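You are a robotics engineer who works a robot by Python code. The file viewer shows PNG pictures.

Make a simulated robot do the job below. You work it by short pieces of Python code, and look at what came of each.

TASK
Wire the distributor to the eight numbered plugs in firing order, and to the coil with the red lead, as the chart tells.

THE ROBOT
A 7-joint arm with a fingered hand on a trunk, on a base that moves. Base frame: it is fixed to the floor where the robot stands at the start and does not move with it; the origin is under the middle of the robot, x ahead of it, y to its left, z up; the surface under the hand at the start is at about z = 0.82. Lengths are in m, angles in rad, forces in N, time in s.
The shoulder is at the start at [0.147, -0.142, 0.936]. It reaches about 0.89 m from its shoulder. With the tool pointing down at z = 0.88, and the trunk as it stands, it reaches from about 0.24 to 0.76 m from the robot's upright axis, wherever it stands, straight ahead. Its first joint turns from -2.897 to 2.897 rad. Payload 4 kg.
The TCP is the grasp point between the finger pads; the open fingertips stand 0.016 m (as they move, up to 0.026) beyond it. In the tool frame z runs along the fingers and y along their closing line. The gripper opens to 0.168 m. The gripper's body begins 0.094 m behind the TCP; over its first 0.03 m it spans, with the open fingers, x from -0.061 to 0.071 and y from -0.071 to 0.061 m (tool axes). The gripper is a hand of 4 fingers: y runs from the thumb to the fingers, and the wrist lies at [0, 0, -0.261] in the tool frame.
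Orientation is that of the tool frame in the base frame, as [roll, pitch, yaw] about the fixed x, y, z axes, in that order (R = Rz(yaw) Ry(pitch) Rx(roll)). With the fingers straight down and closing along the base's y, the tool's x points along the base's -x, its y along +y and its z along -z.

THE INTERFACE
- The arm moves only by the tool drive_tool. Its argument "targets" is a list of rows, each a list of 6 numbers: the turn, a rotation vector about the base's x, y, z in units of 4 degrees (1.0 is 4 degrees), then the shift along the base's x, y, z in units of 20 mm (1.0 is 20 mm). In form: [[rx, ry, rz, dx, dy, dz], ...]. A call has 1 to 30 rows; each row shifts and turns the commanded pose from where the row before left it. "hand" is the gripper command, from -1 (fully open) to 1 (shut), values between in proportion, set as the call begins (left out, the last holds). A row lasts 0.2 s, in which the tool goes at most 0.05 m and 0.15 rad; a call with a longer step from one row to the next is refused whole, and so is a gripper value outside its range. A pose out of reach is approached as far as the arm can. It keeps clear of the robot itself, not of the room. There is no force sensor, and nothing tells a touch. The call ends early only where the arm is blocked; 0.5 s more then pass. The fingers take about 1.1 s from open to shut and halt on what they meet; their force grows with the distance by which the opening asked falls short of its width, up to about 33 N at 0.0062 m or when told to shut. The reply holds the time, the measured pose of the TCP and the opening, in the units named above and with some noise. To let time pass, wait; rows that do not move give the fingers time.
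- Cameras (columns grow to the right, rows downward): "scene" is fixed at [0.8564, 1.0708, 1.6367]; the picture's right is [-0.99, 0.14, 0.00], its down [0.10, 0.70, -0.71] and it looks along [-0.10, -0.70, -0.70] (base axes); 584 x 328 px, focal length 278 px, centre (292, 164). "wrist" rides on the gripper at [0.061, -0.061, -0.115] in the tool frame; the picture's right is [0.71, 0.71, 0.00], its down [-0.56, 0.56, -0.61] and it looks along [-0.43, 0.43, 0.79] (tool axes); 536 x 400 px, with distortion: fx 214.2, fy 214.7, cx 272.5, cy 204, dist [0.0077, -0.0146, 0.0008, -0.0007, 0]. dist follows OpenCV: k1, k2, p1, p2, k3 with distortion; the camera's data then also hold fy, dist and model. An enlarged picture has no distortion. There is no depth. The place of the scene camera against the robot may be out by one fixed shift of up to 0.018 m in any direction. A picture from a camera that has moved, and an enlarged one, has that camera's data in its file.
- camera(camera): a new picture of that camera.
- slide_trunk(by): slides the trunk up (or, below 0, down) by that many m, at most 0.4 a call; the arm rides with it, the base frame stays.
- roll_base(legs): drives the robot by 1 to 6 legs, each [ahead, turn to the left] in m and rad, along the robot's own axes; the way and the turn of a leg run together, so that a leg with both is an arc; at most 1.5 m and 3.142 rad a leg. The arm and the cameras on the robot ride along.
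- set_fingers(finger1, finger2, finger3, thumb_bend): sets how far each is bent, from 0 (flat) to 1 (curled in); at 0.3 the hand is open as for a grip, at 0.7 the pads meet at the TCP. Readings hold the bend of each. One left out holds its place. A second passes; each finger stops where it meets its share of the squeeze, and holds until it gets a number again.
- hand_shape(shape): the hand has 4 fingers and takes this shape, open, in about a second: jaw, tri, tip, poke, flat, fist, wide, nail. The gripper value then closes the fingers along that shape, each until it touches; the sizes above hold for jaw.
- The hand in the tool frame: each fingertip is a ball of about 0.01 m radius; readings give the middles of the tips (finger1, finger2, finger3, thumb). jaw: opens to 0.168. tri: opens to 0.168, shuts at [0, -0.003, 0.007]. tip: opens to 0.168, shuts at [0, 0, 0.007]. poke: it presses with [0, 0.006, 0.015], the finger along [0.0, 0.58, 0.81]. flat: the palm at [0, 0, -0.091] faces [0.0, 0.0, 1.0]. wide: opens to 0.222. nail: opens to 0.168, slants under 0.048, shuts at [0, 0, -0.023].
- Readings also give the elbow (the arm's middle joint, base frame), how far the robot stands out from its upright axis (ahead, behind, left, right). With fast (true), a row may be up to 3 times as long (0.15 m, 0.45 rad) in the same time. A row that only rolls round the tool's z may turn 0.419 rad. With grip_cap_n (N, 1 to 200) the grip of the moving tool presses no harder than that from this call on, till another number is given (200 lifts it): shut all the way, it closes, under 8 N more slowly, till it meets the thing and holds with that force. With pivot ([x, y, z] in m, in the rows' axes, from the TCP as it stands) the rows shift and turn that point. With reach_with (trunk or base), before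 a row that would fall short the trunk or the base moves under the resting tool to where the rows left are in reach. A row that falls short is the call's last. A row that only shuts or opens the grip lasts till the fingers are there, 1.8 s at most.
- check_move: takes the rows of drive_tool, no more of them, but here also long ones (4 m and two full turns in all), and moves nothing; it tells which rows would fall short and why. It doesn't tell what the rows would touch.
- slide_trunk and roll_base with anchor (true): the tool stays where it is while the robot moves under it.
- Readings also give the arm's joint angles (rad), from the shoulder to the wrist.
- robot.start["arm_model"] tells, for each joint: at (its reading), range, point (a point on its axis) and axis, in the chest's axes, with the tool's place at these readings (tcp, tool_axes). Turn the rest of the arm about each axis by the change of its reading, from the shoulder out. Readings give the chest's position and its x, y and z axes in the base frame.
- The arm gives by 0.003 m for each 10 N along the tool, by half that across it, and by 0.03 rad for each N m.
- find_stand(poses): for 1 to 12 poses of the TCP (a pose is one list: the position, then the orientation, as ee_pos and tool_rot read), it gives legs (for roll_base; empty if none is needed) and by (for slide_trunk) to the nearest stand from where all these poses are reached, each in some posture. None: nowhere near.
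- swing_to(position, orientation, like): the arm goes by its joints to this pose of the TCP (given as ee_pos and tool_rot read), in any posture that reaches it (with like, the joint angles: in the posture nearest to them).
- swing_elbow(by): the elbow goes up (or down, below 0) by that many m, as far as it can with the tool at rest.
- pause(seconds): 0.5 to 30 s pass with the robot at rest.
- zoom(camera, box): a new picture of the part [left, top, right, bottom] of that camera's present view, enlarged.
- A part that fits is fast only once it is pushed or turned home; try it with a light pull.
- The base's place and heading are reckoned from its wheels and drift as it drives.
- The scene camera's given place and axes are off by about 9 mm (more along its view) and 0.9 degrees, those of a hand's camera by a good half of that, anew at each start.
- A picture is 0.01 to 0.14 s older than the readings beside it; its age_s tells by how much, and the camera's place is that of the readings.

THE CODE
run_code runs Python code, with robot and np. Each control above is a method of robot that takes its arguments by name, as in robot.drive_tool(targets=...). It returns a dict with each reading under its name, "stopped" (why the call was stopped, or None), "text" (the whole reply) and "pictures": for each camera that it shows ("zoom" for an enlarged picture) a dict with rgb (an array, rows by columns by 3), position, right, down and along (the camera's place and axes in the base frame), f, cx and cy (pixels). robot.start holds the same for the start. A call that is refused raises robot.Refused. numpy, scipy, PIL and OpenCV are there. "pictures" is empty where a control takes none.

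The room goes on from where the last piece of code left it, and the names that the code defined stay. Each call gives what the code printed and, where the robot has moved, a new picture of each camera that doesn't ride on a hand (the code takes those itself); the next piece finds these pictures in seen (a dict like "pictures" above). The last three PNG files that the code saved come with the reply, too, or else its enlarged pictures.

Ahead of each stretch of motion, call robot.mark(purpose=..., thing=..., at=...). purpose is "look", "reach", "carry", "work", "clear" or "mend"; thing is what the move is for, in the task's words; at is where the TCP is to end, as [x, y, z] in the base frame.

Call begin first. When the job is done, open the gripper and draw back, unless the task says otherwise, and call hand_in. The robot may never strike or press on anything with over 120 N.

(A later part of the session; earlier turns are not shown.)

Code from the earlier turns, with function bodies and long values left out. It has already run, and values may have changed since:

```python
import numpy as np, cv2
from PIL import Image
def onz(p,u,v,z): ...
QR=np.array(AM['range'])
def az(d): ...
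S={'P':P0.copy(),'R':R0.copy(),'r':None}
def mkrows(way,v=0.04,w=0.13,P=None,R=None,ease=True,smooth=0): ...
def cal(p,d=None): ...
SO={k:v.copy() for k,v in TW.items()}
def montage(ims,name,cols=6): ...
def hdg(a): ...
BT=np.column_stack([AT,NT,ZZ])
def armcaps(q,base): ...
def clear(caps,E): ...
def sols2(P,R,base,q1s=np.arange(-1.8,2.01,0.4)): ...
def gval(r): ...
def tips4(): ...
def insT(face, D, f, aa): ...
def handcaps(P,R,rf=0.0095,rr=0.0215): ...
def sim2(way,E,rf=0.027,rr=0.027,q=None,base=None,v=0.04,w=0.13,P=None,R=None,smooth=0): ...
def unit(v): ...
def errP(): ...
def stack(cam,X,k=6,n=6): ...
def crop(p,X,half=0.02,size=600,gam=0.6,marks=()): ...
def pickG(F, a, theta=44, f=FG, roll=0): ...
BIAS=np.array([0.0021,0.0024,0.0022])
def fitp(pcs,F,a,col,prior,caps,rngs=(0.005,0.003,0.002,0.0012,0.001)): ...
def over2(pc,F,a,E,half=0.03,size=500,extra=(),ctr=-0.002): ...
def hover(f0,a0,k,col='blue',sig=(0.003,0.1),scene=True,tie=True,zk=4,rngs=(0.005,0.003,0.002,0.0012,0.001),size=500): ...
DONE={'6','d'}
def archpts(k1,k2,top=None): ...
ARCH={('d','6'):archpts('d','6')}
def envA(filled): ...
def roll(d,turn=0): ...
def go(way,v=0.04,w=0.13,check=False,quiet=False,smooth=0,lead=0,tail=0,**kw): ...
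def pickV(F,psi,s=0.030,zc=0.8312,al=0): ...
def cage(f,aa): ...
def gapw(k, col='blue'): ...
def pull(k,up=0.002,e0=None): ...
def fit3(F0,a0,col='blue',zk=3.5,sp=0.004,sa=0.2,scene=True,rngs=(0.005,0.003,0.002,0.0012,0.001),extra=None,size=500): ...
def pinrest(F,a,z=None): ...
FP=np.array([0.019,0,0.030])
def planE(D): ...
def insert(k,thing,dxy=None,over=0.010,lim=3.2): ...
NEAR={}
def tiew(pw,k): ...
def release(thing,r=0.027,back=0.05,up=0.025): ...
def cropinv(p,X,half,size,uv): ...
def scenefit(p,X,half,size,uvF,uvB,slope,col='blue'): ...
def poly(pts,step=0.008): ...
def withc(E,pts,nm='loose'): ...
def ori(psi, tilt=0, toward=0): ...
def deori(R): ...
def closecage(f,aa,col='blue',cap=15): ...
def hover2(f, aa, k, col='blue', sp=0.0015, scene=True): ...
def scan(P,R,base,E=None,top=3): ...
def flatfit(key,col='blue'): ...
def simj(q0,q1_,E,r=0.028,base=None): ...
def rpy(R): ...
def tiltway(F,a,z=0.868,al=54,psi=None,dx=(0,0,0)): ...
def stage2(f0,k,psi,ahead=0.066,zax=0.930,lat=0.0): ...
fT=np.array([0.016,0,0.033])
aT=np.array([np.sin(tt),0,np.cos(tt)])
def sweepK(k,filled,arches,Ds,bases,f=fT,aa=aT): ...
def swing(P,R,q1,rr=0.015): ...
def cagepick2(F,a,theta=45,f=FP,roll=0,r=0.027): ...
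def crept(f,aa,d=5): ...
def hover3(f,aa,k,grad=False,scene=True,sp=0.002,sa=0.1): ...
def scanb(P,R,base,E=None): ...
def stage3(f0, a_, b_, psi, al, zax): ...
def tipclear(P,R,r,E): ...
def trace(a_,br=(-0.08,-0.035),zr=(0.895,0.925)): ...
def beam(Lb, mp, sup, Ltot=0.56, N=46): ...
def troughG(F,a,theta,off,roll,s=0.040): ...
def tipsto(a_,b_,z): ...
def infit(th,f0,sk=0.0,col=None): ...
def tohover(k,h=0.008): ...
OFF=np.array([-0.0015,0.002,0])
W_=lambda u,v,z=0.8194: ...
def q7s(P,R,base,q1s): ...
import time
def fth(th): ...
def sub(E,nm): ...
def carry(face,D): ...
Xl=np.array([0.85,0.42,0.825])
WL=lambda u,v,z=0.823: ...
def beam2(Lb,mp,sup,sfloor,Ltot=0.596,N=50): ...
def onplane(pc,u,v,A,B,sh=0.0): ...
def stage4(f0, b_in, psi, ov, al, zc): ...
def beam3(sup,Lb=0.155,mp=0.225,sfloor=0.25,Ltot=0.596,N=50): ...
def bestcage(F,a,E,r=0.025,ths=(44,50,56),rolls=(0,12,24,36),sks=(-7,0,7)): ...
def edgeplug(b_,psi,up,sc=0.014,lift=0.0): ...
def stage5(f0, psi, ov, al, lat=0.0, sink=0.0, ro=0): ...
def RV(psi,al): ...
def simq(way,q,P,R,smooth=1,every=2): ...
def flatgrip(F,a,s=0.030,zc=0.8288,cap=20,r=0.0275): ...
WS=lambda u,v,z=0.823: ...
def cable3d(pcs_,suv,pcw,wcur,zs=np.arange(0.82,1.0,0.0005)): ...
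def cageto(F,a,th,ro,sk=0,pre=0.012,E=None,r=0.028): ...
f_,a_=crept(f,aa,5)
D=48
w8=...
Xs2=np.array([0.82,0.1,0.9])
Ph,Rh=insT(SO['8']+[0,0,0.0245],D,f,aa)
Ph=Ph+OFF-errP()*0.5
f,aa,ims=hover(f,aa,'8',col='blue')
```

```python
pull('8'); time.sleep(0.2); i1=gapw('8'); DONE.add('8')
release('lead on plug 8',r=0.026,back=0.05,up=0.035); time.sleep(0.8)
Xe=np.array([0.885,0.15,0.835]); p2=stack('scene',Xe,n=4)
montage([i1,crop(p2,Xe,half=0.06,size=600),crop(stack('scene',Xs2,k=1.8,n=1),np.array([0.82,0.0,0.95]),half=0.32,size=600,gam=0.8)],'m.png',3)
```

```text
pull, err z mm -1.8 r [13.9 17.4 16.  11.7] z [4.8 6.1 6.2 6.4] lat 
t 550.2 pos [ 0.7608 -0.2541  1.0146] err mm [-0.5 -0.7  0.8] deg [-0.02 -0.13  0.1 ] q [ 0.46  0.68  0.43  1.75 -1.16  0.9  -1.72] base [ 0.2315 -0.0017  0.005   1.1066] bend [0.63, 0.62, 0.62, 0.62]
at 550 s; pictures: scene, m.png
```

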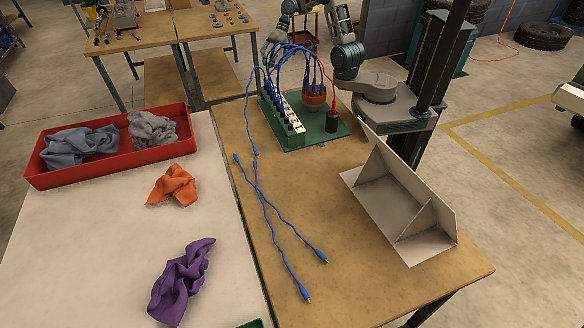

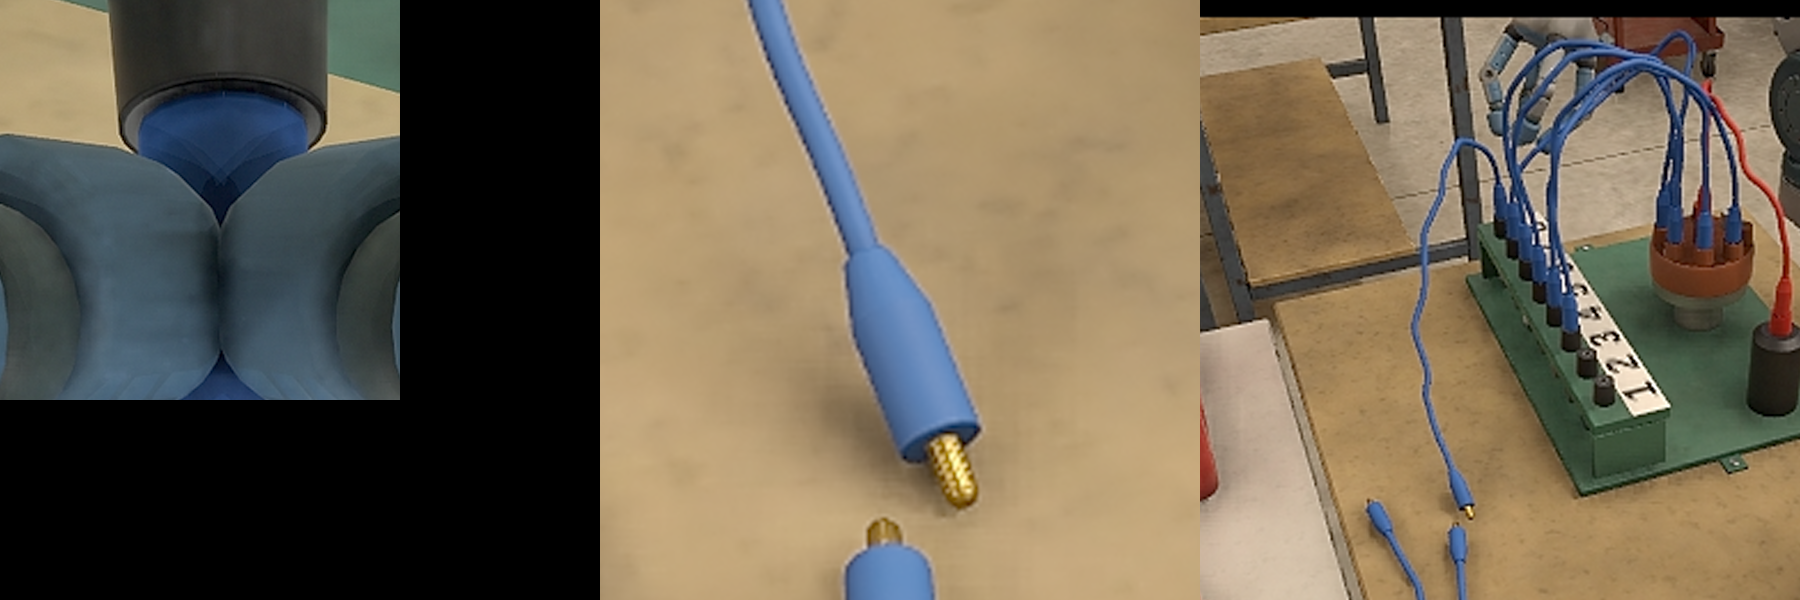

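```python
def scenefit2(p,X,half,size,uvF,uvB,slope,col='blue',ss=0.04):
    pc=cal(p); s=np.radians(slope); zF=0.8194+max(0.0085*np.cos(s),0.0153*np.sin(s)+0.002*np.cos(s))
    F0=onz(pc,*cropinv(p,X,half,size,uvF),zF); Bk=onz(pc,*cropinv(p,X,half,size,uvB),zF+0.0431*np.sin(s)); a0=unit(F0-Bk)
    F,a,info,_=fitp([pc],F0,a0,col,lambda F,a:np.r_[(F-F0)/0.005,(a-a0)/0.2,(a[2]+np.sin(s))/ss*3,pinrest(F,a)],[],(0.002,0.0015,0.001,0.001))
    print('F',F,'heading %.1f slope %.1f'%(hdg(a),-np.degrees(np.arcsin(a[2]))),info); return F,a,over2(pc,F,a,None,half=0.04,size=500,ctr=-0.015)
FE2,aE2,im=scenefit2(p2,Xe,0.06,600,(342,442),(263,250),30); montage([im],'m.png',1)
EA=envA(DONE)
cabE=poly([(0.8,-0.21,0.975),(0.82,-0.2,1.03),(0.85,-0.17,1.035),(0.885,-0.09,0.99),(0.905,0.02,0.92),(0.905,0.09,0.87),FE2-0.043*aE2])
EL=withc(EA,cabE)
Pk,Rk=pickG(FE2+OFF,aE2,45,f=FP); n=-Rk[:,2]; n=unit(n-aE2*(n@aE2)*0.6); Pp=Pk+0.06*n; print(deori(Rk),Pk,scanb(Pk,Rk,S['base']))
way=[(S['P']+[0.005,-0.015,0.06],ori(222,24,40),0.03),(np.array([0.84,-0.21,1.14]),ori(195,8,0),0.045),(np.array([0.885,-0.03,1.11]),ori(150,3,0),0.045),(np.array([0.888,0.13,0.99]),ori(118,8,108),0.04),(Pp,Rk,0.025)]
q=sim2(way,EL,0.028,0.028,smooth=1); go(way,check=True,smooth=1)
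for D in (330,350,10,30,50,70,90):
    P,R=insT(SO['a'],D,fT,aT); c=clear(handcaps(P,R,0.015,0.015),EA); c2=clear(handcaps(P,R,0.024,0.024),EA); print(D,'%.1f/%.1f'%(c[0]*1000,c2[0]*1000),c[1:],scanb(P,R,S['base']))
```

```text
F [0.8796 0.1853 0.8282] heading 107.9 slope 28.7 [(116, 0.24)]
(np.float64(107.9), np.float64(16.3), np.float64(107.9)) [0.8853 0.1599 0.8517] -0.6:m0.96 sk241 c37 | -0.2:m1.02 sk292 c21 | 0.2:m1.00 sk346 c-6 | 0.6:m0.88 sk383 c-41
rows 19 unreached 0 margin 0.30 skel 0.264 arm (0.019, 'link1', 'Pcoil') hand (0.0297, 'prox1', 'archd', array([ 0.853, -0.156,  1.131])) q [-0.41  0.44  0.76  1.34 -0.57  1.06  0.95]
22 every row is in reach
fingertips at the last pose, as now bent (base frame): [[0.894, 0.19, 0.91], [0.904, 0.158, 0.899], [0.87, 0.146, 0.899], [0.86, 0.179, 0.91]]
330 -8.4/-6.2 ('dist2', 'Pb') 
350 -4.5/-9.7 ('dist2', 'Pb') 
10 1.4/-5.3 ('tip2', 'Pb') 
30 3.9/0.3 ('tip2', 'Pb') -0.2:m0.02 sk294 c21
50 5.4/1.0 ('prox3', 'PC') -0.6:m0.02 sk242 c38 | -0.2:m0.15 sk294 c21
70 -3.6/-6.0 ('prox3', 'PC') -0.6:m0.17 sk242 c38 | 1.8:m0.15 sk466 c111
90 0.2/-2.1 ('prox3', 'archC') -0.2:m0.32 sk294 c21 | 1.4:m0.10 sk471 c84 | 1.8:m0.37 sk471 c85
at 550 s; pictures: scene, m.png
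```

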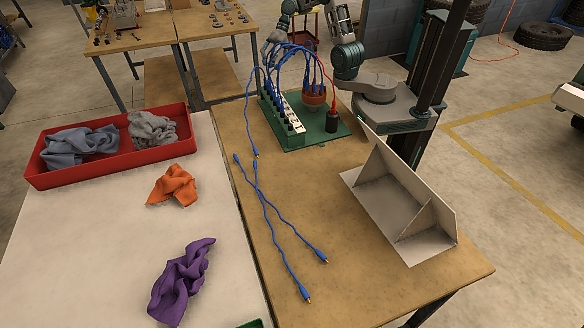

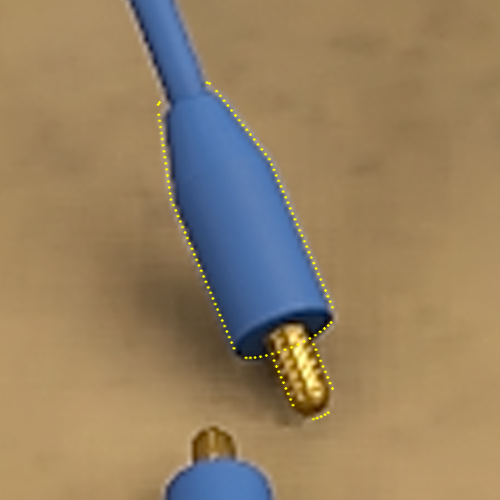

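```python
def sweep3(k,filled,Ds,bases,f=fT,aa=aT,extra=None):
    E=envA(filled)
    if extra is not None: E=withc(E,extra,'archX')
    hardn=[n for n in set(E[1]) if not n.startswith('arch')]; Eh=sub(E,hardn); Es=sub(E,[n for n in set(E[1]) if n.startswith('arch')])
    print('==',k)
    for D in Ds:
        P,R=insT(SO[k],D,f,aa); c=clear(handcaps(P,R,0.015,0.015),Eh); c2=clear(handcaps(P,R,0.022,0.022),Eh); c3=clear(handcaps(P,R,0.015,0.015),Es); o=''
        for bx in bases:
            b=(bx,0,0,1.105); L=[]
            for q in sols2(P,R,b,np.arange(-2.0,2.21,0.3)):
                m=np.min(np.minimum(q-QR[:,0],QR[:,1]-q)[:6]); ca=clear(armcaps(q,b),E)[0]
                if m>0.18 and ca>0.01: L.append('%.1f(%.2f,%.1f)'%(q[0],m,q[6]))
            o+=' | %.2f: '%bx+' '.join(L)
        print(D,'%.1f/%.1f %s/%s soft %.0f'%(c[0]*1000,c2[0]*1000,c[1],c[2],c3[0]*1000),o)
sweep3('a',DONE,(30,42,54,90,102,114,126),(0.12,0.232))
sweep3('W',DONE|{'a'},(30,60,75,90,105,120,135),(0.12,0.232))
sweep3('g',DONE|{'a'},(20,35,50,65,80,95,110),(0.12,0.232))
sweep3('g',DONE|{'a','W'},(50,65,80,95,110),(0.232,))
sweep3('W',DONE|{'a','g'},(5,20,35,50,65),(0.12,0.232))
```

```text
== a
30 3.9/0.6 tip2/Pb soft 10  | 0.12: -0.5(0.24,-2.1) 1.9(0.31,-1.2) 2.2(0.34,-1.2) | 0.23: 
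42 6.4/4.7 tip2/Pb soft 13  | 0.12: -0.8(0.19,-2.1) -0.5(0.37,-2.2) 1.6(0.19,-1.4) 1.9(0.40,-1.4) 2.2(0.43,-1.4) | 0.23: 
54 3.2/0.1 prox3/PC soft 6  | 0.12: -0.8(0.23,-2.1) -0.5(0.48,-2.3) -0.2(0.27,-2.4) 1.6(0.30,-1.6) 1.9(0.52,-1.6) 2.2(0.50,-1.5) | 0.23: 2.2(0.26,-1.7)
90 0.3/-1.0 prox3/PC soft 0  | 0.12: -0.5(0.19,-2.3) -0.2(0.50,-2.6) 0.1(0.38,-2.6) 0.4(0.27,-2.5) 0.7(0.26,-2.4) 1.0(0.34,-2.2) 1.3(0.51,-2.1) 1.6(0.48,-1.9) 1.9(0.34,-1.7) | 0.23: -0.2(0.33,3.0) 1.6(0.23,-2.2) 1.9(0.45,-2.1) 2.2(0.47,-2.0)
102 1.4/-3.2 tip3/Pb soft -2  | 0.12: -0.2(0.49,-2.7) 0.1(0.46,-2.7) 0.4(0.36,-2.6) 0.7(0.37,-2.5) 1.0(0.47,-2.3) 1.3(0.45,-2.1) 1.6(0.32,-1.9) | 0.23: -0.5(0.52,2.9) -0.2(0.35,2.8) 1.6(0.36,-2.3) 1.9(0.47,-2.2) 2.2(0.32,-2.0)
114 -2.8/-5.3 proxt/Pf soft -6  | 0.12: -0.2(0.54,-2.9) 0.1(0.53,-2.9) 0.4(0.45,-2.7) 0.7(0.47,-2.5) 1.0(0.45,-2.3) 1.3(0.32,-2.1) | 0.23: -0.5(0.50,2.5) -0.2(0.36,2.5) 0.1(0.19,2.7) 1.3(0.27,-2.5) 1.6(0.48,-2.3) 1.9(0.37,-2.2)
126 -9.7/-9.9 distt/PC soft -17  | 0.12: -0.8(0.22,1.9) 0.4(0.52,-2.8) 0.7(0.51,-2.6) 1.0(0.36,-2.4) | 0.23: -1.1(0.22,2.7) -0.5(0.50,2.1) -0.2(0.36,2.3) 0.1(0.20,2.5) 1.0(0.19,-2.8) 1.3(0.37,-2.6) 1.6(0.45,-2.4) 1.9(0.21,-2.1)
== W
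30 -7.0/-9.7 dist2/Pa soft 27  | 0.12: -0.5(0.39,-2.1) -0.2(0.18,-2.2) 1.9(0.35,-1.3) 2.2(0.45,-1.3) | 0.23: 
60 1.6/-2.7 tip2/Pa soft 16  | 0.12: -0.5(0.36,-2.2) -0.2(0.49,-2.4) 0.1(0.28,-2.4) 1.3(0.24,-1.9) 1.6(0.43,-1.8) 1.9(0.67,-1.7) 2.2(0.60,-1.6) | 0.23: -0.5(0.18,-2.6) -0.2(0.36,-2.8) 1.9(0.19,-1.9) 2.2(0.41,-1.8)
75 3.9/0.7 tip2/Pa soft 13  | 0.12: -0.2(0.43,-2.4) 0.1(0.41,-2.5) 0.4(0.27,-2.4) 0.7(0.22,-2.3) 1.0(0.27,-2.1) 1.3(0.41,-2.0) 1.6(0.58,-1.9) 1.9(0.50,-1.7) 2.2(0.33,-1.5) | 0.23: -0.5(0.29,-2.7) -0.2(0.44,-3.0) 1.9(0.36,-2.0) 2.2(0.55,-2.0)
90 7.4/4.4 tip2/Pa soft 10  | 0.12: -0.2(0.34,-2.5) 0.1(0.52,-2.6) 0.4(0.40,-2.5) 0.7(0.37,-2.4) 1.0(0.44,-2.2) 1.3(0.49,-2.1) 1.6(0.41,-1.9) 1.9(0.20,-1.7) | 0.23: -0.5(0.41,-2.9) 1.6(0.31,-2.2) 1.9(0.51,-2.1) 2.2(0.40,-2.0)
105 -0.1/-3.3 prox3/PC soft 2  | 0.12: 0.1(0.52,-2.7) 0.4(0.51,-2.7) 0.7(0.50,-2.5) 1.0(0.45,-2.3) 1.3(0.35,-2.1) | 0.23: -1.1(0.19,1.9) -0.5(0.46,2.9) -0.2(0.50,2.7) 0.1(0.31,2.8) 1.3(0.27,-2.5) 1.6(0.47,-2.3) 1.9(0.39,-2.2)
120 -3.5/-4.7 prox3/PC soft -8  | 0.12: 0.1(0.55,-2.9) 0.4(0.56,-2.8) 0.7(0.47,-2.6) 1.0(0.34,-2.4) | 0.23: -1.1(0.25,2.3) -0.5(0.45,2.2) -0.2(0.50,2.3) 0.1(0.32,2.5) 0.4(0.20,2.8) 1.0(0.24,-2.8) 1.3(0.39,-2.6) 1.6(0.44,-2.4)
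135 -10.7/-9.3 proxt/Pf soft -17  | 0.12: -0.5(0.32,2.2) -0.2(0.24,-2.8) 0.1(0.48,3.0) 0.7(0.45,-2.7) | 0.23: -1.1(0.21,2.8) -0.5(0.49,1.6) -0.2(0.50,1.9) 0.1(0.32,2.2) 0.4(0.22,2.6) 0.7(0.22,3.0) 1.0(0.31,-3.0) 1.3(0.49,-2.7) 1.6(0.35,-2.5)
== g
20 6.2/2.7 prox2/PC soft 9  | 0.12: -0.8(0.23,-1.8) -0.5(0.40,-1.9) -0.2(0.19,-2.0) 1.6(0.22,-1.2) 1.9(0.42,-1.1) 2.2(0.40,-1.2) | 0.23: 
35 4.6/2.0 tip3/Pf soft 14  | 0.12: -0.8(0.23,-1.9) -0.5(0.48,-2.0) -0.2(0.35,-2.1) 1.6(0.32,-1.4) 1.9(0.54,-1.4) 2.2(0.52,-1.4) | 0.23: -0.2(0.26,-2.5) 2.2(0.29,-1.5)
50 2.1/-2.1 tip3/Pf soft 10  | 0.12: -0.5(0.38,-2.1) -0.2(0.50,-2.2) 0.1(0.31,-2.2) 1.3(0.28,-1.7) 1.6(0.47,-1.6) 1.9(0.71,-1.6) 2.2(0.59,-1.5) | 0.23: -0.5(0.20,-2.4) -0.2(0.39,-2.6) 1.9(0.23,-1.8) 2.2(0.44,-1.7)
65 1.2/-4.2 tip3/Pf soft 5  | 0.12: -0.2(0.39,-2.2) 0.1(0.47,-2.3) 0.4(0.32,-2.3) 0.7(0.27,-2.2) 1.0(0.31,-2.0) 1.3(0.45,-1.9) 1.6(0.63,-1.8) 1.9(0.57,-1.6) 2.2(0.41,-1.5) | 0.23: -0.5(0.29,-2.4) -0.2(0.50,-2.7) 0.1(0.28,-2.8) 1.6(0.20,-2.0) 1.9(0.40,-1.9) 2.2(0.59,-1.8)
80 -5.1/-9.2 dist3/Pf soft -2  | 0.12: -0.2(0.21,-2.2) 0.1(0.43,-2.4) 0.4(0.47,-2.4) 0.7(0.43,-2.3) 1.0(0.49,-2.1) 1.3(0.51,-2.0) 1.6(0.45,-1.8) 1.9(0.26,-1.6) | 0.23: -0.2(0.58,-2.8) 0.1(0.36,-2.9) 0.4(0.19,-2.9) 1.3(0.19,-2.3) 1.6(0.36,-2.1) 1.9(0.52,-2.0) 2.2(0.42,-1.9)
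95 -10.2/-9.7 dist3/Pf soft -9  | 0.12: 0.1(0.33,-2.4) 0.4(0.44,-2.5) 0.7(0.45,-2.3) 1.0(0.42,-2.2) 1.3(0.34,-2.0) | 0.23: 0.7(0.19,-2.8) 1.0(0.21,-2.6) 1.3(0.33,-2.4) 1.6(0.49,-2.2) 1.9(0.38,-2.1)
110 -4.1/-1.2 dist3/Pf soft -8  | 0.12: 0.4(0.36,-2.5) 0.7(0.35,-2.4) 1.0(0.25,-2.2) | 0.23: -0.8(0.24,1.8) -0.2(0.49,2.8) 0.1(0.45,2.9) 0.7(0.27,-2.9) 1.0(0.32,-2.7) 1.3(0.47,-2.5) 1.6(0.39,-2.3)
== g
50 -4.1/-2.1 dist2/PW soft 10  | 0.23: -0.5(0.20,-2.4) -0.2(0.39,-2.6) 1.9(0.23,-1.8) 2.2(0.44,-1.7)
65 -8.9/-9.9 dist2/PW soft 5  | 0.23: -0.5(0.29,-2.4) -0.2(0.50,-2.7) 0.1(0.28,-2.8) 1.6(0.20,-2.0) 1.9(0.40,-1.9) 2.2(0.59,-1.8)
80 -5.1/-9.2 dist3/Pf soft -2  | 0.23: -0.2(0.58,-2.8) 0.1(0.36,-2.9) 0.4(0.19,-2.9) 1.3(0.19,-2.3) 1.6(0.36,-2.1) 1.9(0.52,-2.0) 2.2(0.42,-1.9)
95 -10.2/-9.7 dist3/Pf soft -9  | 0.23: 0.7(0.19,-2.8) 1.0(0.21,-2.6) 1.3(0.33,-2.4) 1.6(0.49,-2.2) 1.9(0.38,-2.1)
110 -4.1/-1.9 dist3/Pf soft -8  | 0.23: -0.8(0.24,1.8) -0.2(0.49,2.8) 0.1(0.45,2.9) 0.7(0.27,-2.9) 1.0(0.32,-2.7) 1.3(0.47,-2.5) 1.6(0.39,-2.3)
== W
5 -4.6/-1.9 dist2/Pa soft 21  | 0.12: 1.9(0.26,-0.8) 2.2(0.19,-0.9) | 0.23: 
20 -9.3/-10.0 dist2/Pa soft 25  | 0.12: -0.5(0.28,-2.0) 1.9(0.29,-1.1) 2.2(0.36,-1.1) | 0.23: 
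35 -5.0/-9.4 dist3/Pg soft 28  | 0.12: -0.5(0.40,-2.1) -0.2(0.23,-2.2) 1.6(0.19,-1.4) 1.9(0.39,-1.4) 2.2(0.49,-1.4) | 0.23: -0.2(0.19,-2.6)
50 -9.4/-10.2 dist3/Pg soft 20  | 0.12: -0.8(0.20,-2.0) -0.5(0.45,-2.2) -0.2(0.39,-2.3) 0.1(0.18,-2.3) 1.6(0.32,-1.6) 1.9(0.54,-1.6) 2.2(0.57,-1.5) | 0.23: -0.2(0.30,-2.7) 2.2(0.29,-1.7)
65 -3.8/-1.7 dist3/Pg soft 15  | 0.12: -0.5(0.30,-2.2) -0.2(0.48,-2.4) 0.1(0.32,-2.4) 1.3(0.30,-1.9) 1.6(0.49,-1.8) 1.9(0.63,-1.7) 2.2(0.54,-1.6) | 0.23: -0.5(0.22,-2.6) -0.2(0.39,-2.9) 1.9(0.25,-1.9) 2.2(0.47,-1.9)
at 550 s; pictures: none, as the robot has not moved
```

```python
robot.mark(purpose='reach',thing='free plug of the lead on plug 8 (for tower a)',at=list(map(float,Pk)))
go(way,smooth=1,hand=gval(0.028)); time.sleep(0.3)
F2_,a2_,ims=fit3(FE2+OFF,aE2,col='blue',scene=False,extra=lambda F,a:pinrest(F,a)/3)
montage(ims+[over2(cal(stack('scene',F2_,n=2)),F2_-OFF,a2_,None,half=0.05,size=500,ctr=-0.018)],'m.png',3)
```

```text
t 554.9 pos [0.8836 0.1666 0.9103] err mm [ 0.5 -0.1 -1. ] deg [-0.09  0.08 -0.03] q [-0.39  0.41  0.76  1.35 -0.57  1.06  0.96] base [ 0.2324 -0.0021  0.005   1.1044] bend [0.62, 0.62, 0.61, 0.61]
F [0.8774 0.1843 0.8264] heading 106.3 slope 26.7 cone z 0.8444 [(107, 0.03)]
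at 555 s; pictures: scene, m.png
```

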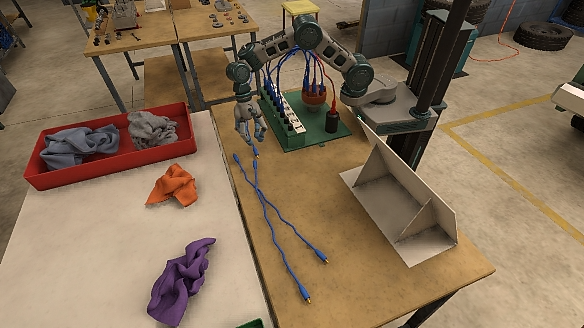

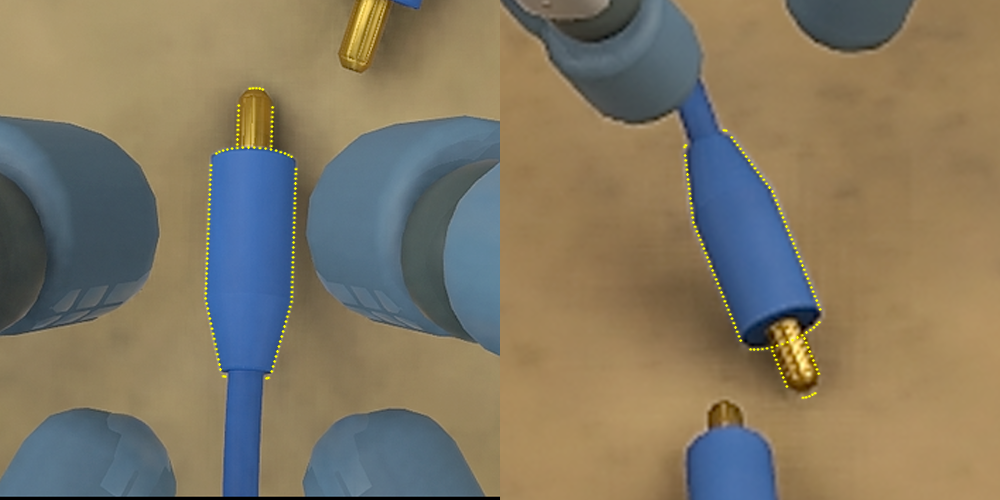

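```python
FQ=FP-0.002*unit([1,0,1])
f,aa,ims=cagepick2(F2_,a2_,theta=45,f=FQ,r=0.028); cage(f,aa)
ok=abs(f[1])<0.003 and np.linalg.norm((f-FQ)[[0,2]])<0.004
if ok:
    f,aa,ims2=closecage(f,aa,col='blue'); ims+=ims2
montage(ims,'m.png',3)
```

```text
(np.float64(106.3), np.float64(18.3), np.float64(106.3)) min tip z 0.8357 (0.08159715350447402, 'proxt', 'plate')
resid [-1.7  0.7 -0.3]

face [18.   3.  28.8] skew 0.3 theta 44.0 [(90, 0.03)] r [27.  27.  27.7 26.1] z [6.4 6.4 7.5 6. ] lat 
front s 15.6 off -16.5 lat 18.5; rear s 41.8 off 11.8 lat 19.2; 

face [17.7  1.9 30.1] skew 1.8 theta 43.0 [(47, 0.07)] r [17.  16.4 16.4 14.9] z [6.1 6.7 6.9 6.6] lat 
front s 21.7 off -11.6 lat 11.1; rear s 37.1 off 5.6 lat 11.6;
at 558 s; pictures: scene, m.png
```

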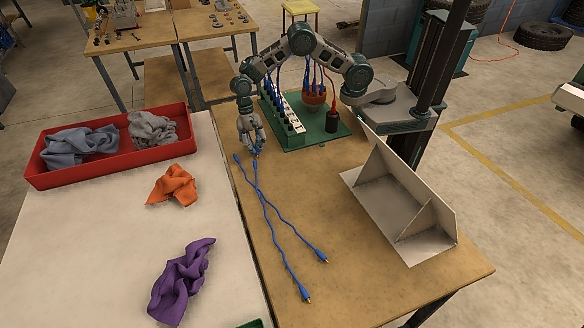

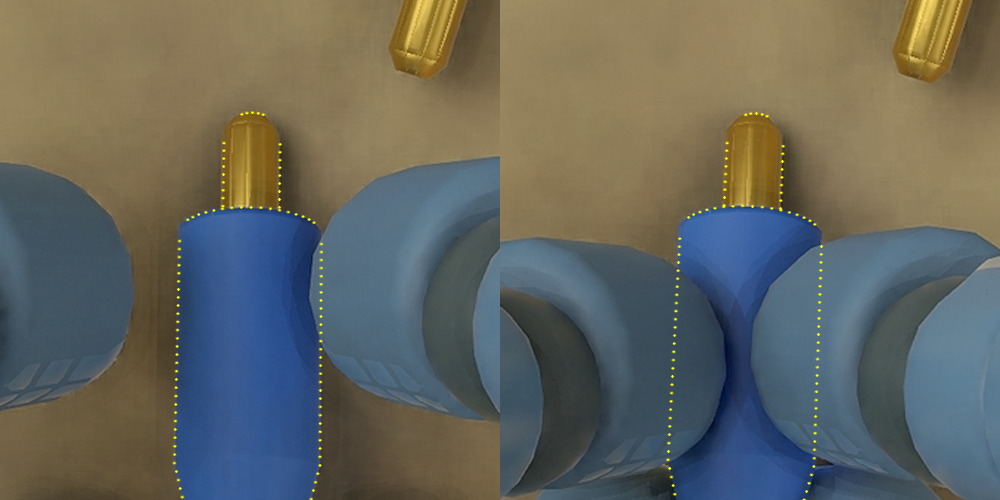

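```python
f_,a_=crept(f,aa,5); a_[1]=0.015; f_[1]=0.001; rs=0.0155; D=43
def plugclear(way,E,P=None,R=None,smooth=1,f=None,aa=None):
    rows,pp,RR=mkrows(way,0.02,0.065,P=P,R=R,smooth=smooth*4); f=f_ if f is None else f; aa=a_ if aa is None else aa
    return min(clear([(P+R@(BT@(f+0.013*aa)),P+R@(BT@(f-0.03*aa)),0.006,'plug')],E)+(P.round(3).tolist(),) for P,R in zip(pp,RR.as_matrix()))
Ph,Rh=insT(SO['a']+[0,0,0.0245],D,f_,a_); print(Ph,deori(Rh))
wA=[(S['P']+[0.002,-0.008,0.05],S['R'],0.02),(np.array([0.885,0.10,1.02]),ori(125,0,0),0.04),(np.array([0.865,0.02,1.17]),ori(155,16,335),0.045),(np.array([0.82,-0.04,1.265]),ori(180,30,0),0.04)]
q=sim2(wA,EA,rs,rs,smooth=1); print(plugclear(wA,EA)); go(wA,check=True,smooth=1)
for bx in (0.10,0.13):
    dx=bx-S['base'][0]; b2=(bx,)+tuple(S['base'][1:])
    wB=[(np.array([0.60,-0.07,1.25]),ori(205,35,25),0.04),(np.array([0.515,-0.098,1.17]),ori(220,37,40),0.035),(Ph-0.02*az(D)+[0,0,0.04],Rh,0.03),(Ph,Rh,0.012)]
    P0=wA[-1][0]+[dx,0,0]; qq=sim2(wB,EA,rs,rs,q=q,base=b2,P=P0,R=wA[-1][1],smooth=1); print(plugclear(wB,sub(EA,['archb','archc','archd','arche','archf','archC']),P=P0,R=wA[-1][1]))
    for w_ in wB: print('   ',np.round(w_[0],3),scanb(w_[0],w_[1],b2))
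```

```text
[ 0.5275 -0.0976  1.0162] (np.float64(224.4), np.float64(38.0), np.float64(43.0))
rows 14 unreached 0 margin 0.56 skel 0.265 arm (0.017, 'link1', 'Pcoil') hand (0.0655, 'proxt', 'archc', array([0.873, 0.051, 1.112])) q [ 0.26 -0.32 -0.23  1.48  0.15  1.36 -0.88]
(0.08640689738688748, 'plug', 'arche', [0.84, -0.013, 1.223])
16 every row is in reach
fingertips at the last pose, as now bent (base frame): [[0.812, -0.029, 1.253], [0.834, -0.029, 1.265], [0.833, -0.052, 1.264], [0.814, -0.051, 1.254]]
rows 10 unreached 0 margin 0.17 skel 0.415 arm (0.151, 'link1', 'cap') hand (0.0131, 'tip2', 'Pb', array([ 0.527, -0.098,  1.016])) q [ 1.48 -1.12 -0.12  2.39 -0.66  0.44 -1.5 ]
(0.029155085276819807, 'plug', 'archb', [0.527, -0.098, 1.016])
    [ 0.6  -0.07  1.25] 1.0:m0.44 sk482 c214 | 1.4:m0.73 sk482 c277 | 1.8:m0.48 sk482 c283
    [ 0.515 -0.098  1.17 ] 1.4:m0.38 sk488 c260 | 1.8:m0.53 sk488 c260
    [ 0.513 -0.111  1.056] -0.6:m0.05 sk300 c159 | -0.2:m0.14 sk335 c138 | 0.2:m0.15 sk391 c150 | 0.6:m0.00 sk454 c166 | 1.0:m0.02 sk479 c198 | 1.4:m0.18 sk479 c198 | 1.8:m0.42 sk479 c198
    [ 0.527 -0.098  1.016] -1.0:m0.03 sk300 c161 | -0.6:m0.32 sk300 c159 | -0.2:m0.26 sk335 c138 | 0.2:m0.01 sk391 c150 | 1.4:m0.12 sk460 c164 | 1.8:m0.38 sk460 c164
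rows 10 unreached 0 margin 0.10 skel 0.405 arm (0.122, 'link1', 'ta') hand (0.0131, 'tip2', 'Pb', array([ 0.527, -0.098,  1.016])) q [ 1.55 -1.15 -0.2   2.47 -0.67  0.45 -1.52]
(0.029155085276819807, 'plug', 'archb', [0.527, -0.098, 1.016])
    [ 0.6  -0.07  1.25] 1.0:m0.30 sk482 c185 | 1.4:m0.72 sk482 c248 | 1.8:m0.63 sk482 c264
    [ 0.515 -0.098  1.17 ] 1.4:m0.26 sk488 c248 | 1.8:m0.48 sk489 c260
    [ 0.513 -0.111  1.056] -0.6:m0.01 sk284 c131 | -0.2:m0.10 sk322 c111 | 0.2:m0.10 sk381 c122 | 1.4:m0.08 sk479 c198 | 1.8:m0.30 sk479 c198
    [ 0.527 -0.098  1.016] -0.6:m0.23 sk284 c131 | -0.2:m0.22 sk322 c111 | 1.4:m0.01 sk460 c163 | 1.8:m0.26 sk460 c164
at 558 s; pictures: scene
```

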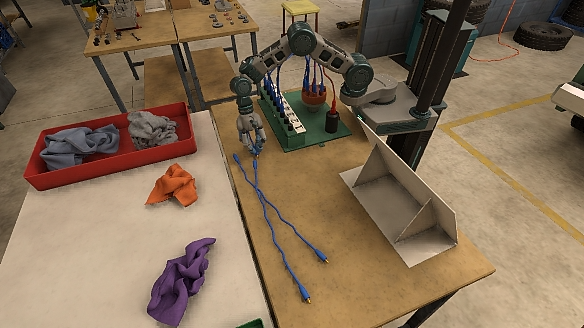

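```python
robot.mark(purpose='carry',thing='lead from plug 8 to tower a of the distributor',at=list(map(float,Ph)))
wA[-1]=(np.array([0.83,-0.05,1.265]),ori(182,30,2),0.04)
go(wA,smooth=1); print(tips4()[:48]); time.sleep(0.2)
Xa2=np.array([0.72,-0.08,1.12])
i1=crop(stack('scene',Xa2,k=2.5,n=1),Xa2,half=0.28,size=800,gam=0.8)
f,aa,ims=infit(38,f_); montage([i1]+ims,'m.png',2)
```

```text
t 562.1 pos [ 0.8295 -0.052   1.2656] err mm [-0.5 -2.   0.6] deg [-0.26 -0.02  0.03] q [ 0.37 -0.38 -0.17  1.43 -0.03  1.35 -0.77] base [ 0.2322 -0.0024  0.0051  1.1043] bend [0.68, 0.67, 0.67, 0.67]
r [16.  15.5 16.4 13.5] z [4.5 5.9 4.9 6.3] lat 
face [14.5  2.5 33.9] theta 38.6 skew 2.6 [(40, 0.05)] F [ 0.8345 -0.0482  1.2274] hdg 166.5 up -80.9
front s 24.9 off -14.6 lat 10.4; rear s 38.7 off 2.7 lat 10.9;
at 562 s; pictures: scene, m.png
```

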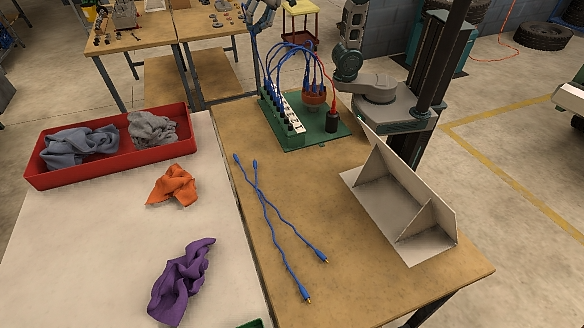

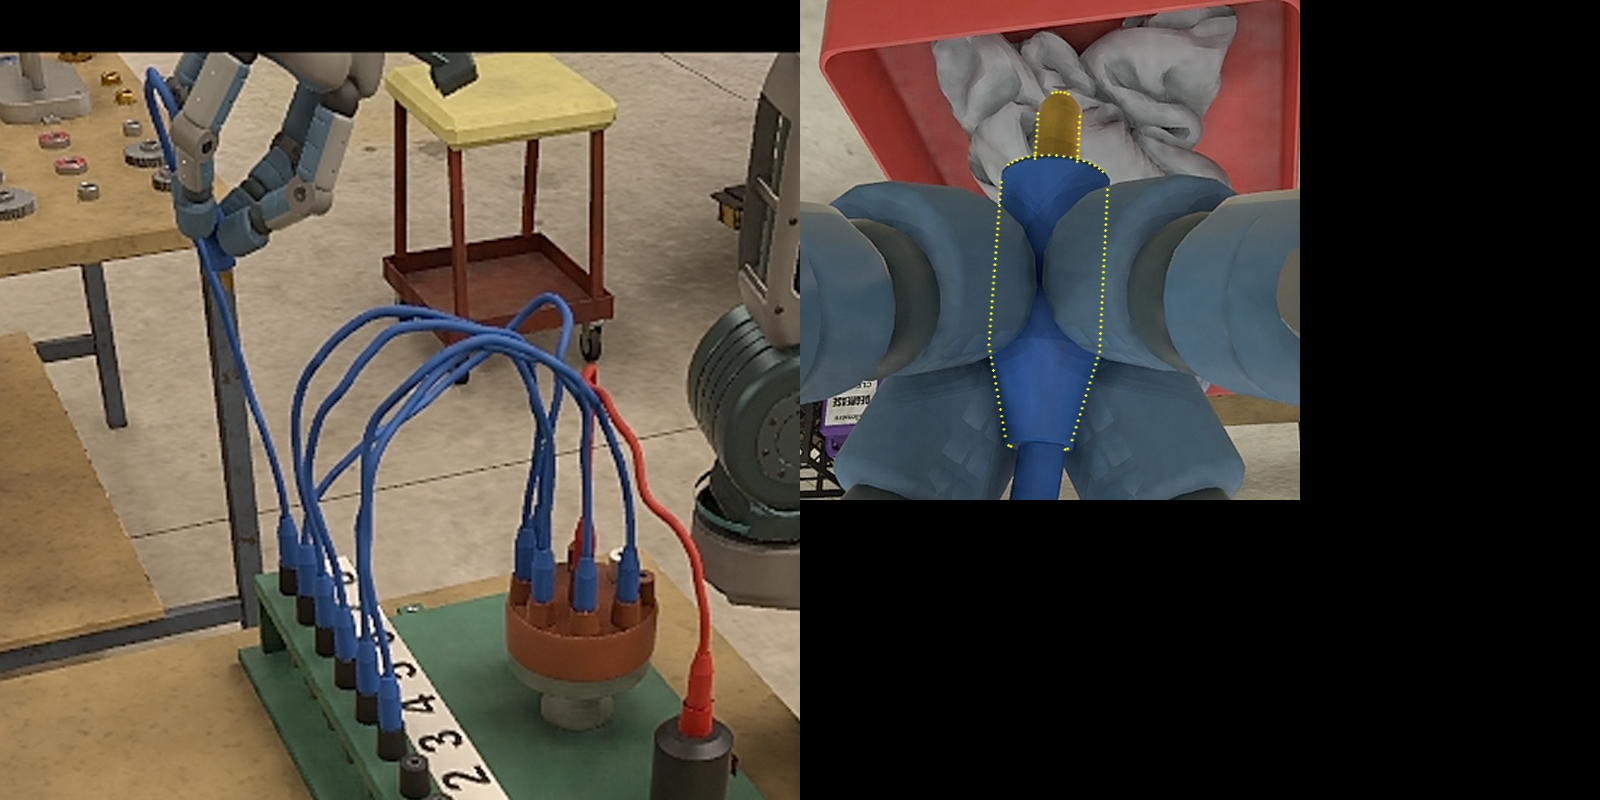

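```python
roll(-0.16)
f_=np.array([0.0155,0.0015,0.033]); t=np.radians(37); a_=unit([np.sin(t),0.025,np.cos(t)])
Ph,Rh=insT(SO['a']+[0,0,0.0245],D,f_,a_); Ph=Ph+[-0.001,0.001,0]
wB=[(np.array([0.585,-0.078,1.24]),ori(205,35,25),0.04),(np.array([0.512,-0.10,1.16]),ori(220,37,40),0.035),(Ph-0.018*az(D)+[0,0,0.035],Rh,0.03)]
sim2(wB,EA,rs,rs,smooth=1); print(plugclear(wB,sub(EA,['archb','archc','archd','arche','archf','archC'])))
go(wB,smooth=1); print(tips4()[:48]); time.sleep(0.3)
f,aa,ims=infit(37,f_); Xa3=np.array([0.62,-0.1,1.08])
montage([crop(stack('scene',Xa3,k=3,n=1),Xa3,half=0.22,size=800,gam=0.8)]+ims,'m.png',2)
```

```text
t 564.3 pos [ 0.6701 -0.0505  1.2633] err mm [ 1.4 -1.5 -1.7] deg [-0.22  0.02  0.02] q [ 0.37 -0.38 -0.17  1.44 -0.03  1.35 -0.77] base [ 0.0709 -0.0015  0.0052  1.1054] bend [0.68, 0.67, 0.67, 0.67]
rows 7 unreached 0 margin 0.26 skel 0.444 arm (0.185, 'link1', 'cap') hand (0.0324, 'tip3', 'PC', array([ 0.513, -0.109,  1.052])) q [ 1.37 -0.93 -0.18  2.3  -0.74  0.6  -1.45]
(0.03608551384270572, 'plug', 'archb', [0.669, -0.049, 1.265])
t 567.0 pos [ 0.5141 -0.1123  1.0512] err mm [ 0.9 -3.  -1.3] deg [ 0.13 -0.42  0.04] q [ 1.34 -0.88 -0.2   2.33 -0.75  0.59 -1.47] base [ 0.0708 -0.0015  0.0052  1.1054] bend [0.68, 0.67, 0.68, 0.67]
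r [15.2 15.5 14.1 14.9] z [5.1 5.9 6.1 4.7] lat 
face [20.8  1.3 41.2] theta 50.0 skew 2.6 [(33, 0.1)] F [ 0.5198 -0.1069  1.0059] hdg 220.3 up -77.1
front s 31.0 off -21.3 lat 10.5; rear s 46.8 off -6.7 lat 10.3;
at 567 s; pictures: scene, m.png
```

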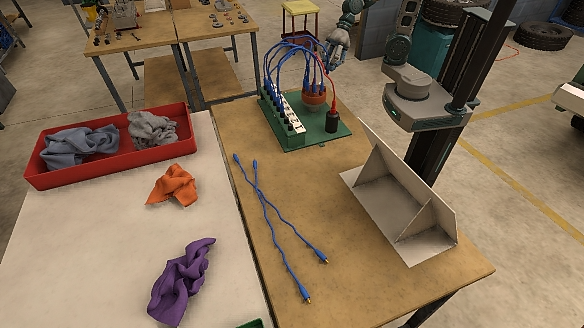

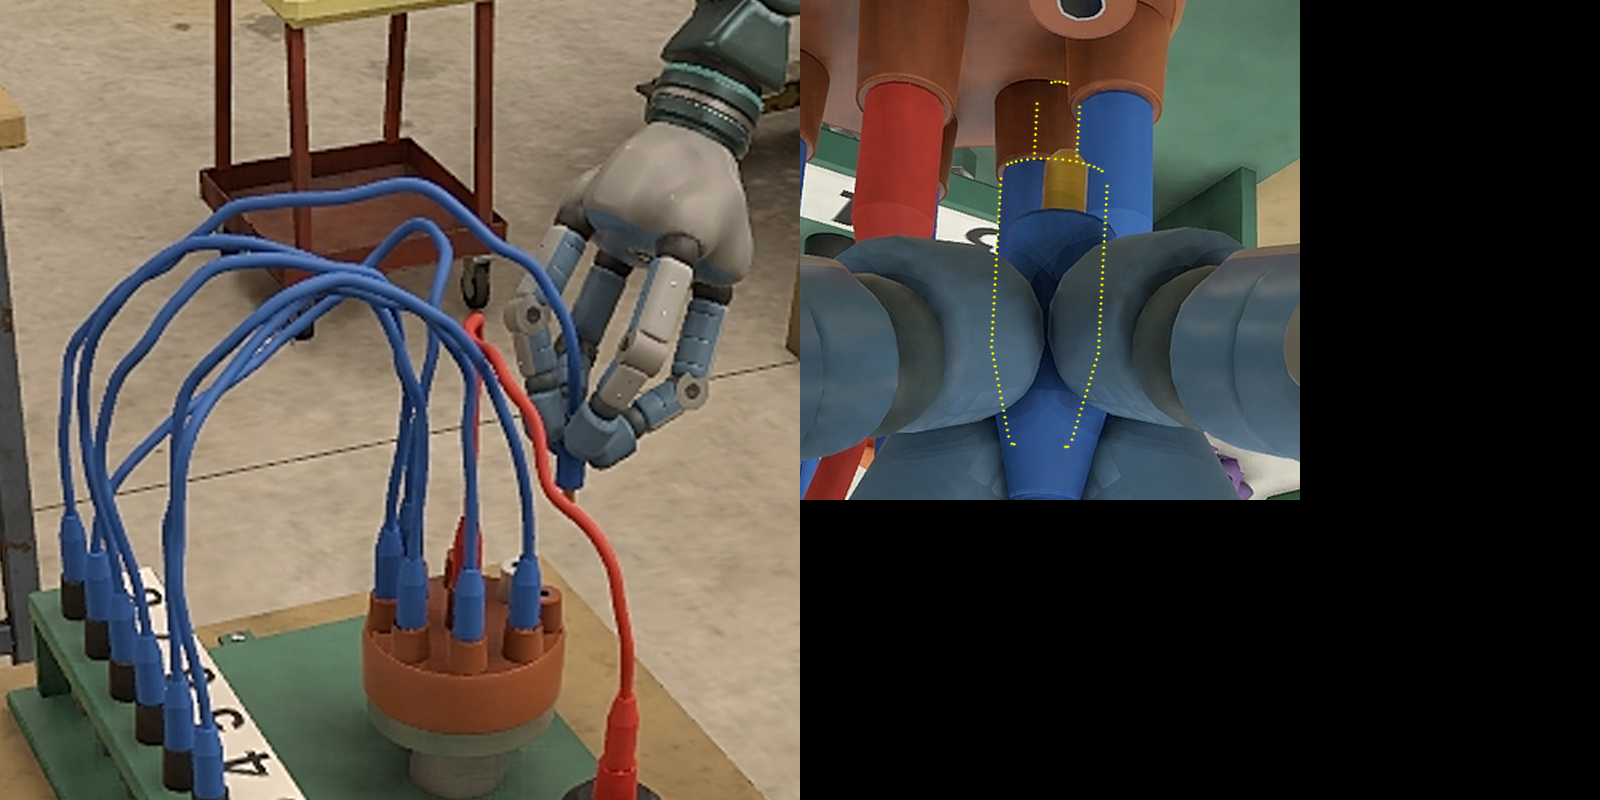

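```python
go([(Ph-errP()*0.5,Rh,0.012)]); time.sleep(0.3)
f,aa,ims=hover3(f_,a_,'a',grad=True,sa=0.05); montage(ims,'m.png',3)
```

```text
t 568.5 pos [ 0.5281 -0.0972  1.0177] err mm [ 2.2 -1.7 -0.4] deg [-0.11 -0.27 -0.09] q [ 1.28 -0.89 -0.14  2.4  -0.66  0.46 -1.53] base [ 0.0708 -0.0016  0.0053  1.1054] bend [0.68, 0.67, 0.68, 0.67]
wrist hole off [-1.4  1.   0. ] 65
dl 0.6 face [15.   2.7 30.6] theta 33.9 skew 2.8 [(45, 0.05)] r [15.2 15.5 14.1 14. ] z [5.1 5.9 6.1 5.9] lat 
front s 23.6 off -9.9 lat 10.5; rear s 34.8 off 7.6 lat 10.3; 
tip-hole [-0.6 -0.3 10.9] lean [1.5 3. ] los [ 0.6672  0.5935 -0.4501]
at 569 s; pictures: scene, m.png
```

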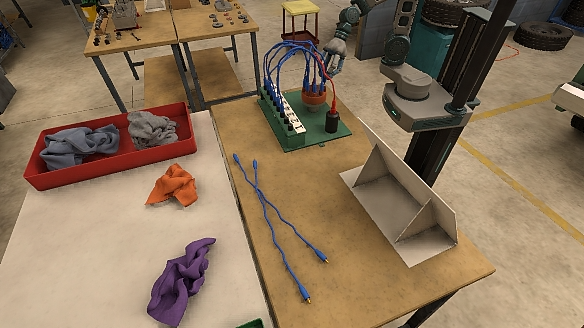

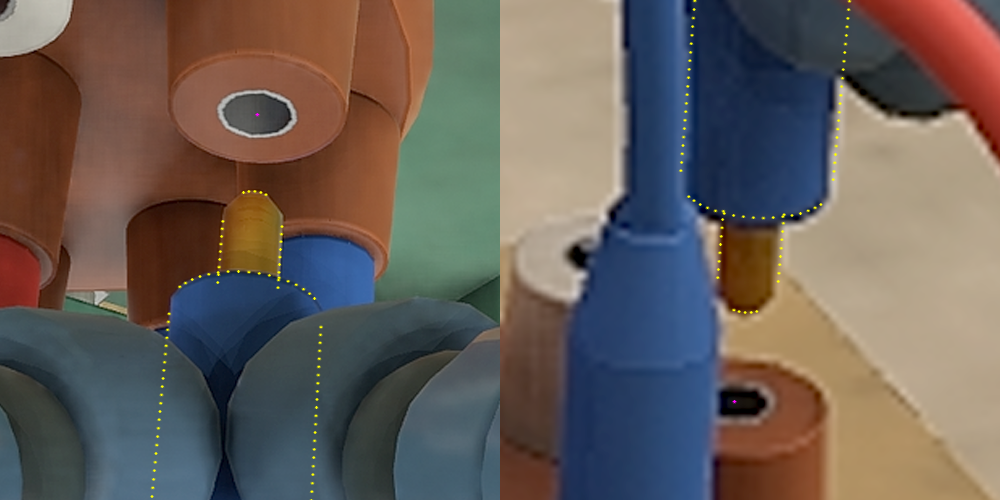

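```python
tohover('a'); BIAS[:]=errP(); insert('a','lead from plug 8 into tower a',dxy=np.array([-0.0003,-0.0002]))
```

```text
seated pose (np.float64(225.8), np.float64(33.9), np.float64(41.3)) (0.006739327137885491, 'tip2', 'Pb') (0.00237660160977495, 'tip3', 'PC')
entered, extra give mm 1.2 r [15.2 15.5 14.1 14. ] z [5.1 5.9 6.1 5.9] lat 
pressed, give mm 8.4 xy [ 1.5 -3.1] r [14.5 15.5 14.1 13.2] z [3.8 5.9 6.1 5.5] lat
at 572 s; pictures: scene, m.png
```

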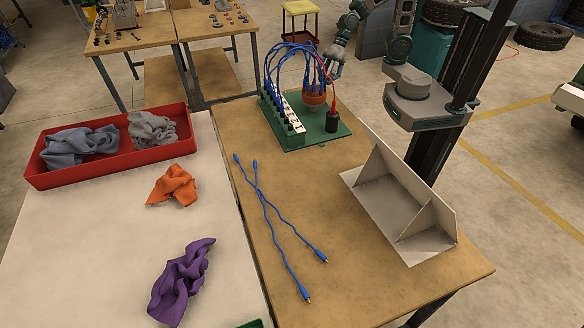

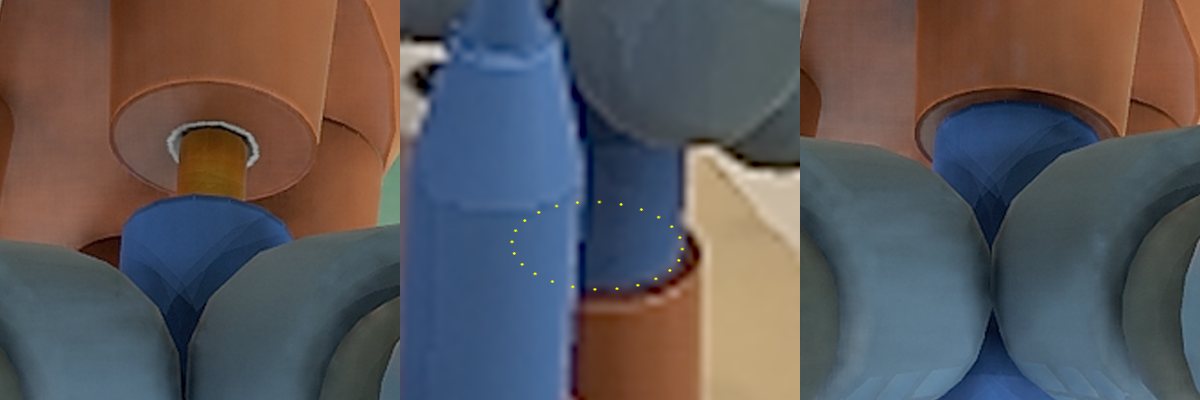

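```python
pull('a'); time.sleep(0.2); i1=gapw('a'); DONE.add('a')
ARCH[('a','8')]=archpts('a','8',top=0.185); EA=envA(DONE)
ims=[i1]+[flatfit(k) for k in 'FG']
pL=stack('scene',Xl,k=2,n=2); montage(ims+[crop(pL,Xl,half=0.3,size=400,gam=0.8)],'m.png',4); Image.fromarray(crop(pL,Xl,half=0.3,size=1000,gam=0.8)).save('a.png')
FF,aF=NEAR['F']; Pk,Rk=pickV(FF+[-0.003,0,0],hdg(aF),s=0.029,zc=0.8305); dx=0.235-S['base'][0]
P0=S['P']; h=unit(S['R'][:,2]*[1,1,0])
wR=[(P0+[0,0,0.012]-0.005*h,S['R'],0.008),(P0+[0,0,0.024]-0.028*h,S['R'],0.014),(P0+[0,0,0.045]-0.065*h,ori(226,26,41),0.022),(np.array([0.445,-0.08,1.10]),ori(232,10,30),0.04),(np.array([0.47,0.10,1.13]),ori(245,0,0),0.045),(np.array([0.58,0.19,1.08]),ori(258,0,0),0.045)]
q=sim2(wR,EA,0.025,0.025,smooth=1); go(wR,check=True,smooth=1); sim2(wR[2:],EA,0.025,0.025,smooth=1,P=wR[1][0],R=wR[1][1])
Pq=Pk+[-dx,0,0.09]; qb=sols2(Pq,Rk,S['base'],[-0.7])[0]; o=simj(q,qb,EA,r=0.027); print(np.round(qb,2),np.round(o[::4],3).tolist())
print('roll',min(clear(armcaps(qb,(x,)+tuple(S['base'][1:])),EA) for x in np.linspace(S['base'][0],0.235,8)))
```

```text
pull, err z mm -1.3 r [14.5 15.5 14.1 13.2] z [3.8 5.9 6.1 5.5] lat 
F [0.8926 0.2205 0.8277] heading 270.6 [(110, 0.19)]
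G [0.9744 0.1702 0.8277] heading 289.4 [(110, 0.24)]
rows 10 unreached 0 margin 0.19 skel 0.171 arm (0.142, 'j6', 'archa') hand (0.0005, 'tip3', 'Pa', array([ 0.514, -0.104,  1.01 ])) q [ 0.42 -1.13  0.28  1.44 -0.    1.42 -1.43]
17 every row is in reach
fingertips at the last pose, as now bent (base frame): [[0.569, 0.179, 1.075], [0.573, 0.2, 1.073], [0.594, 0.195, 1.073], [0.588, 0.176, 1.074]]
rows 8 unreached 0 margin 0.22 skel 0.171 arm (0.181, 'j6', 'archa') hand (0.0112, 'tip3', 'Pa', array([ 0.497, -0.118,  1.024])) q [ 0.42 -1.13  0.28  1.44 -0.    1.42 -1.43]
arm (0.148, 'j5', 'chart') hand (0.048, 'tipt', 'plate')
[-0.7   0.4   0.79  1.17  0.    1.18 -2.06] [[0.58, 0.19, 1.08], [0.623, 0.21, 1.058], [0.659, 0.227, 1.035], [0.688, 0.24, 1.01], [0.709, 0.249, 0.984], [0.721, 0.252, 0.956], [0.725, 0.25, 0.927]]
roll (0.046262556026104074, 'link1', 'Pcoil')
at 573 s; pictures: scene, m.png, a.png
```

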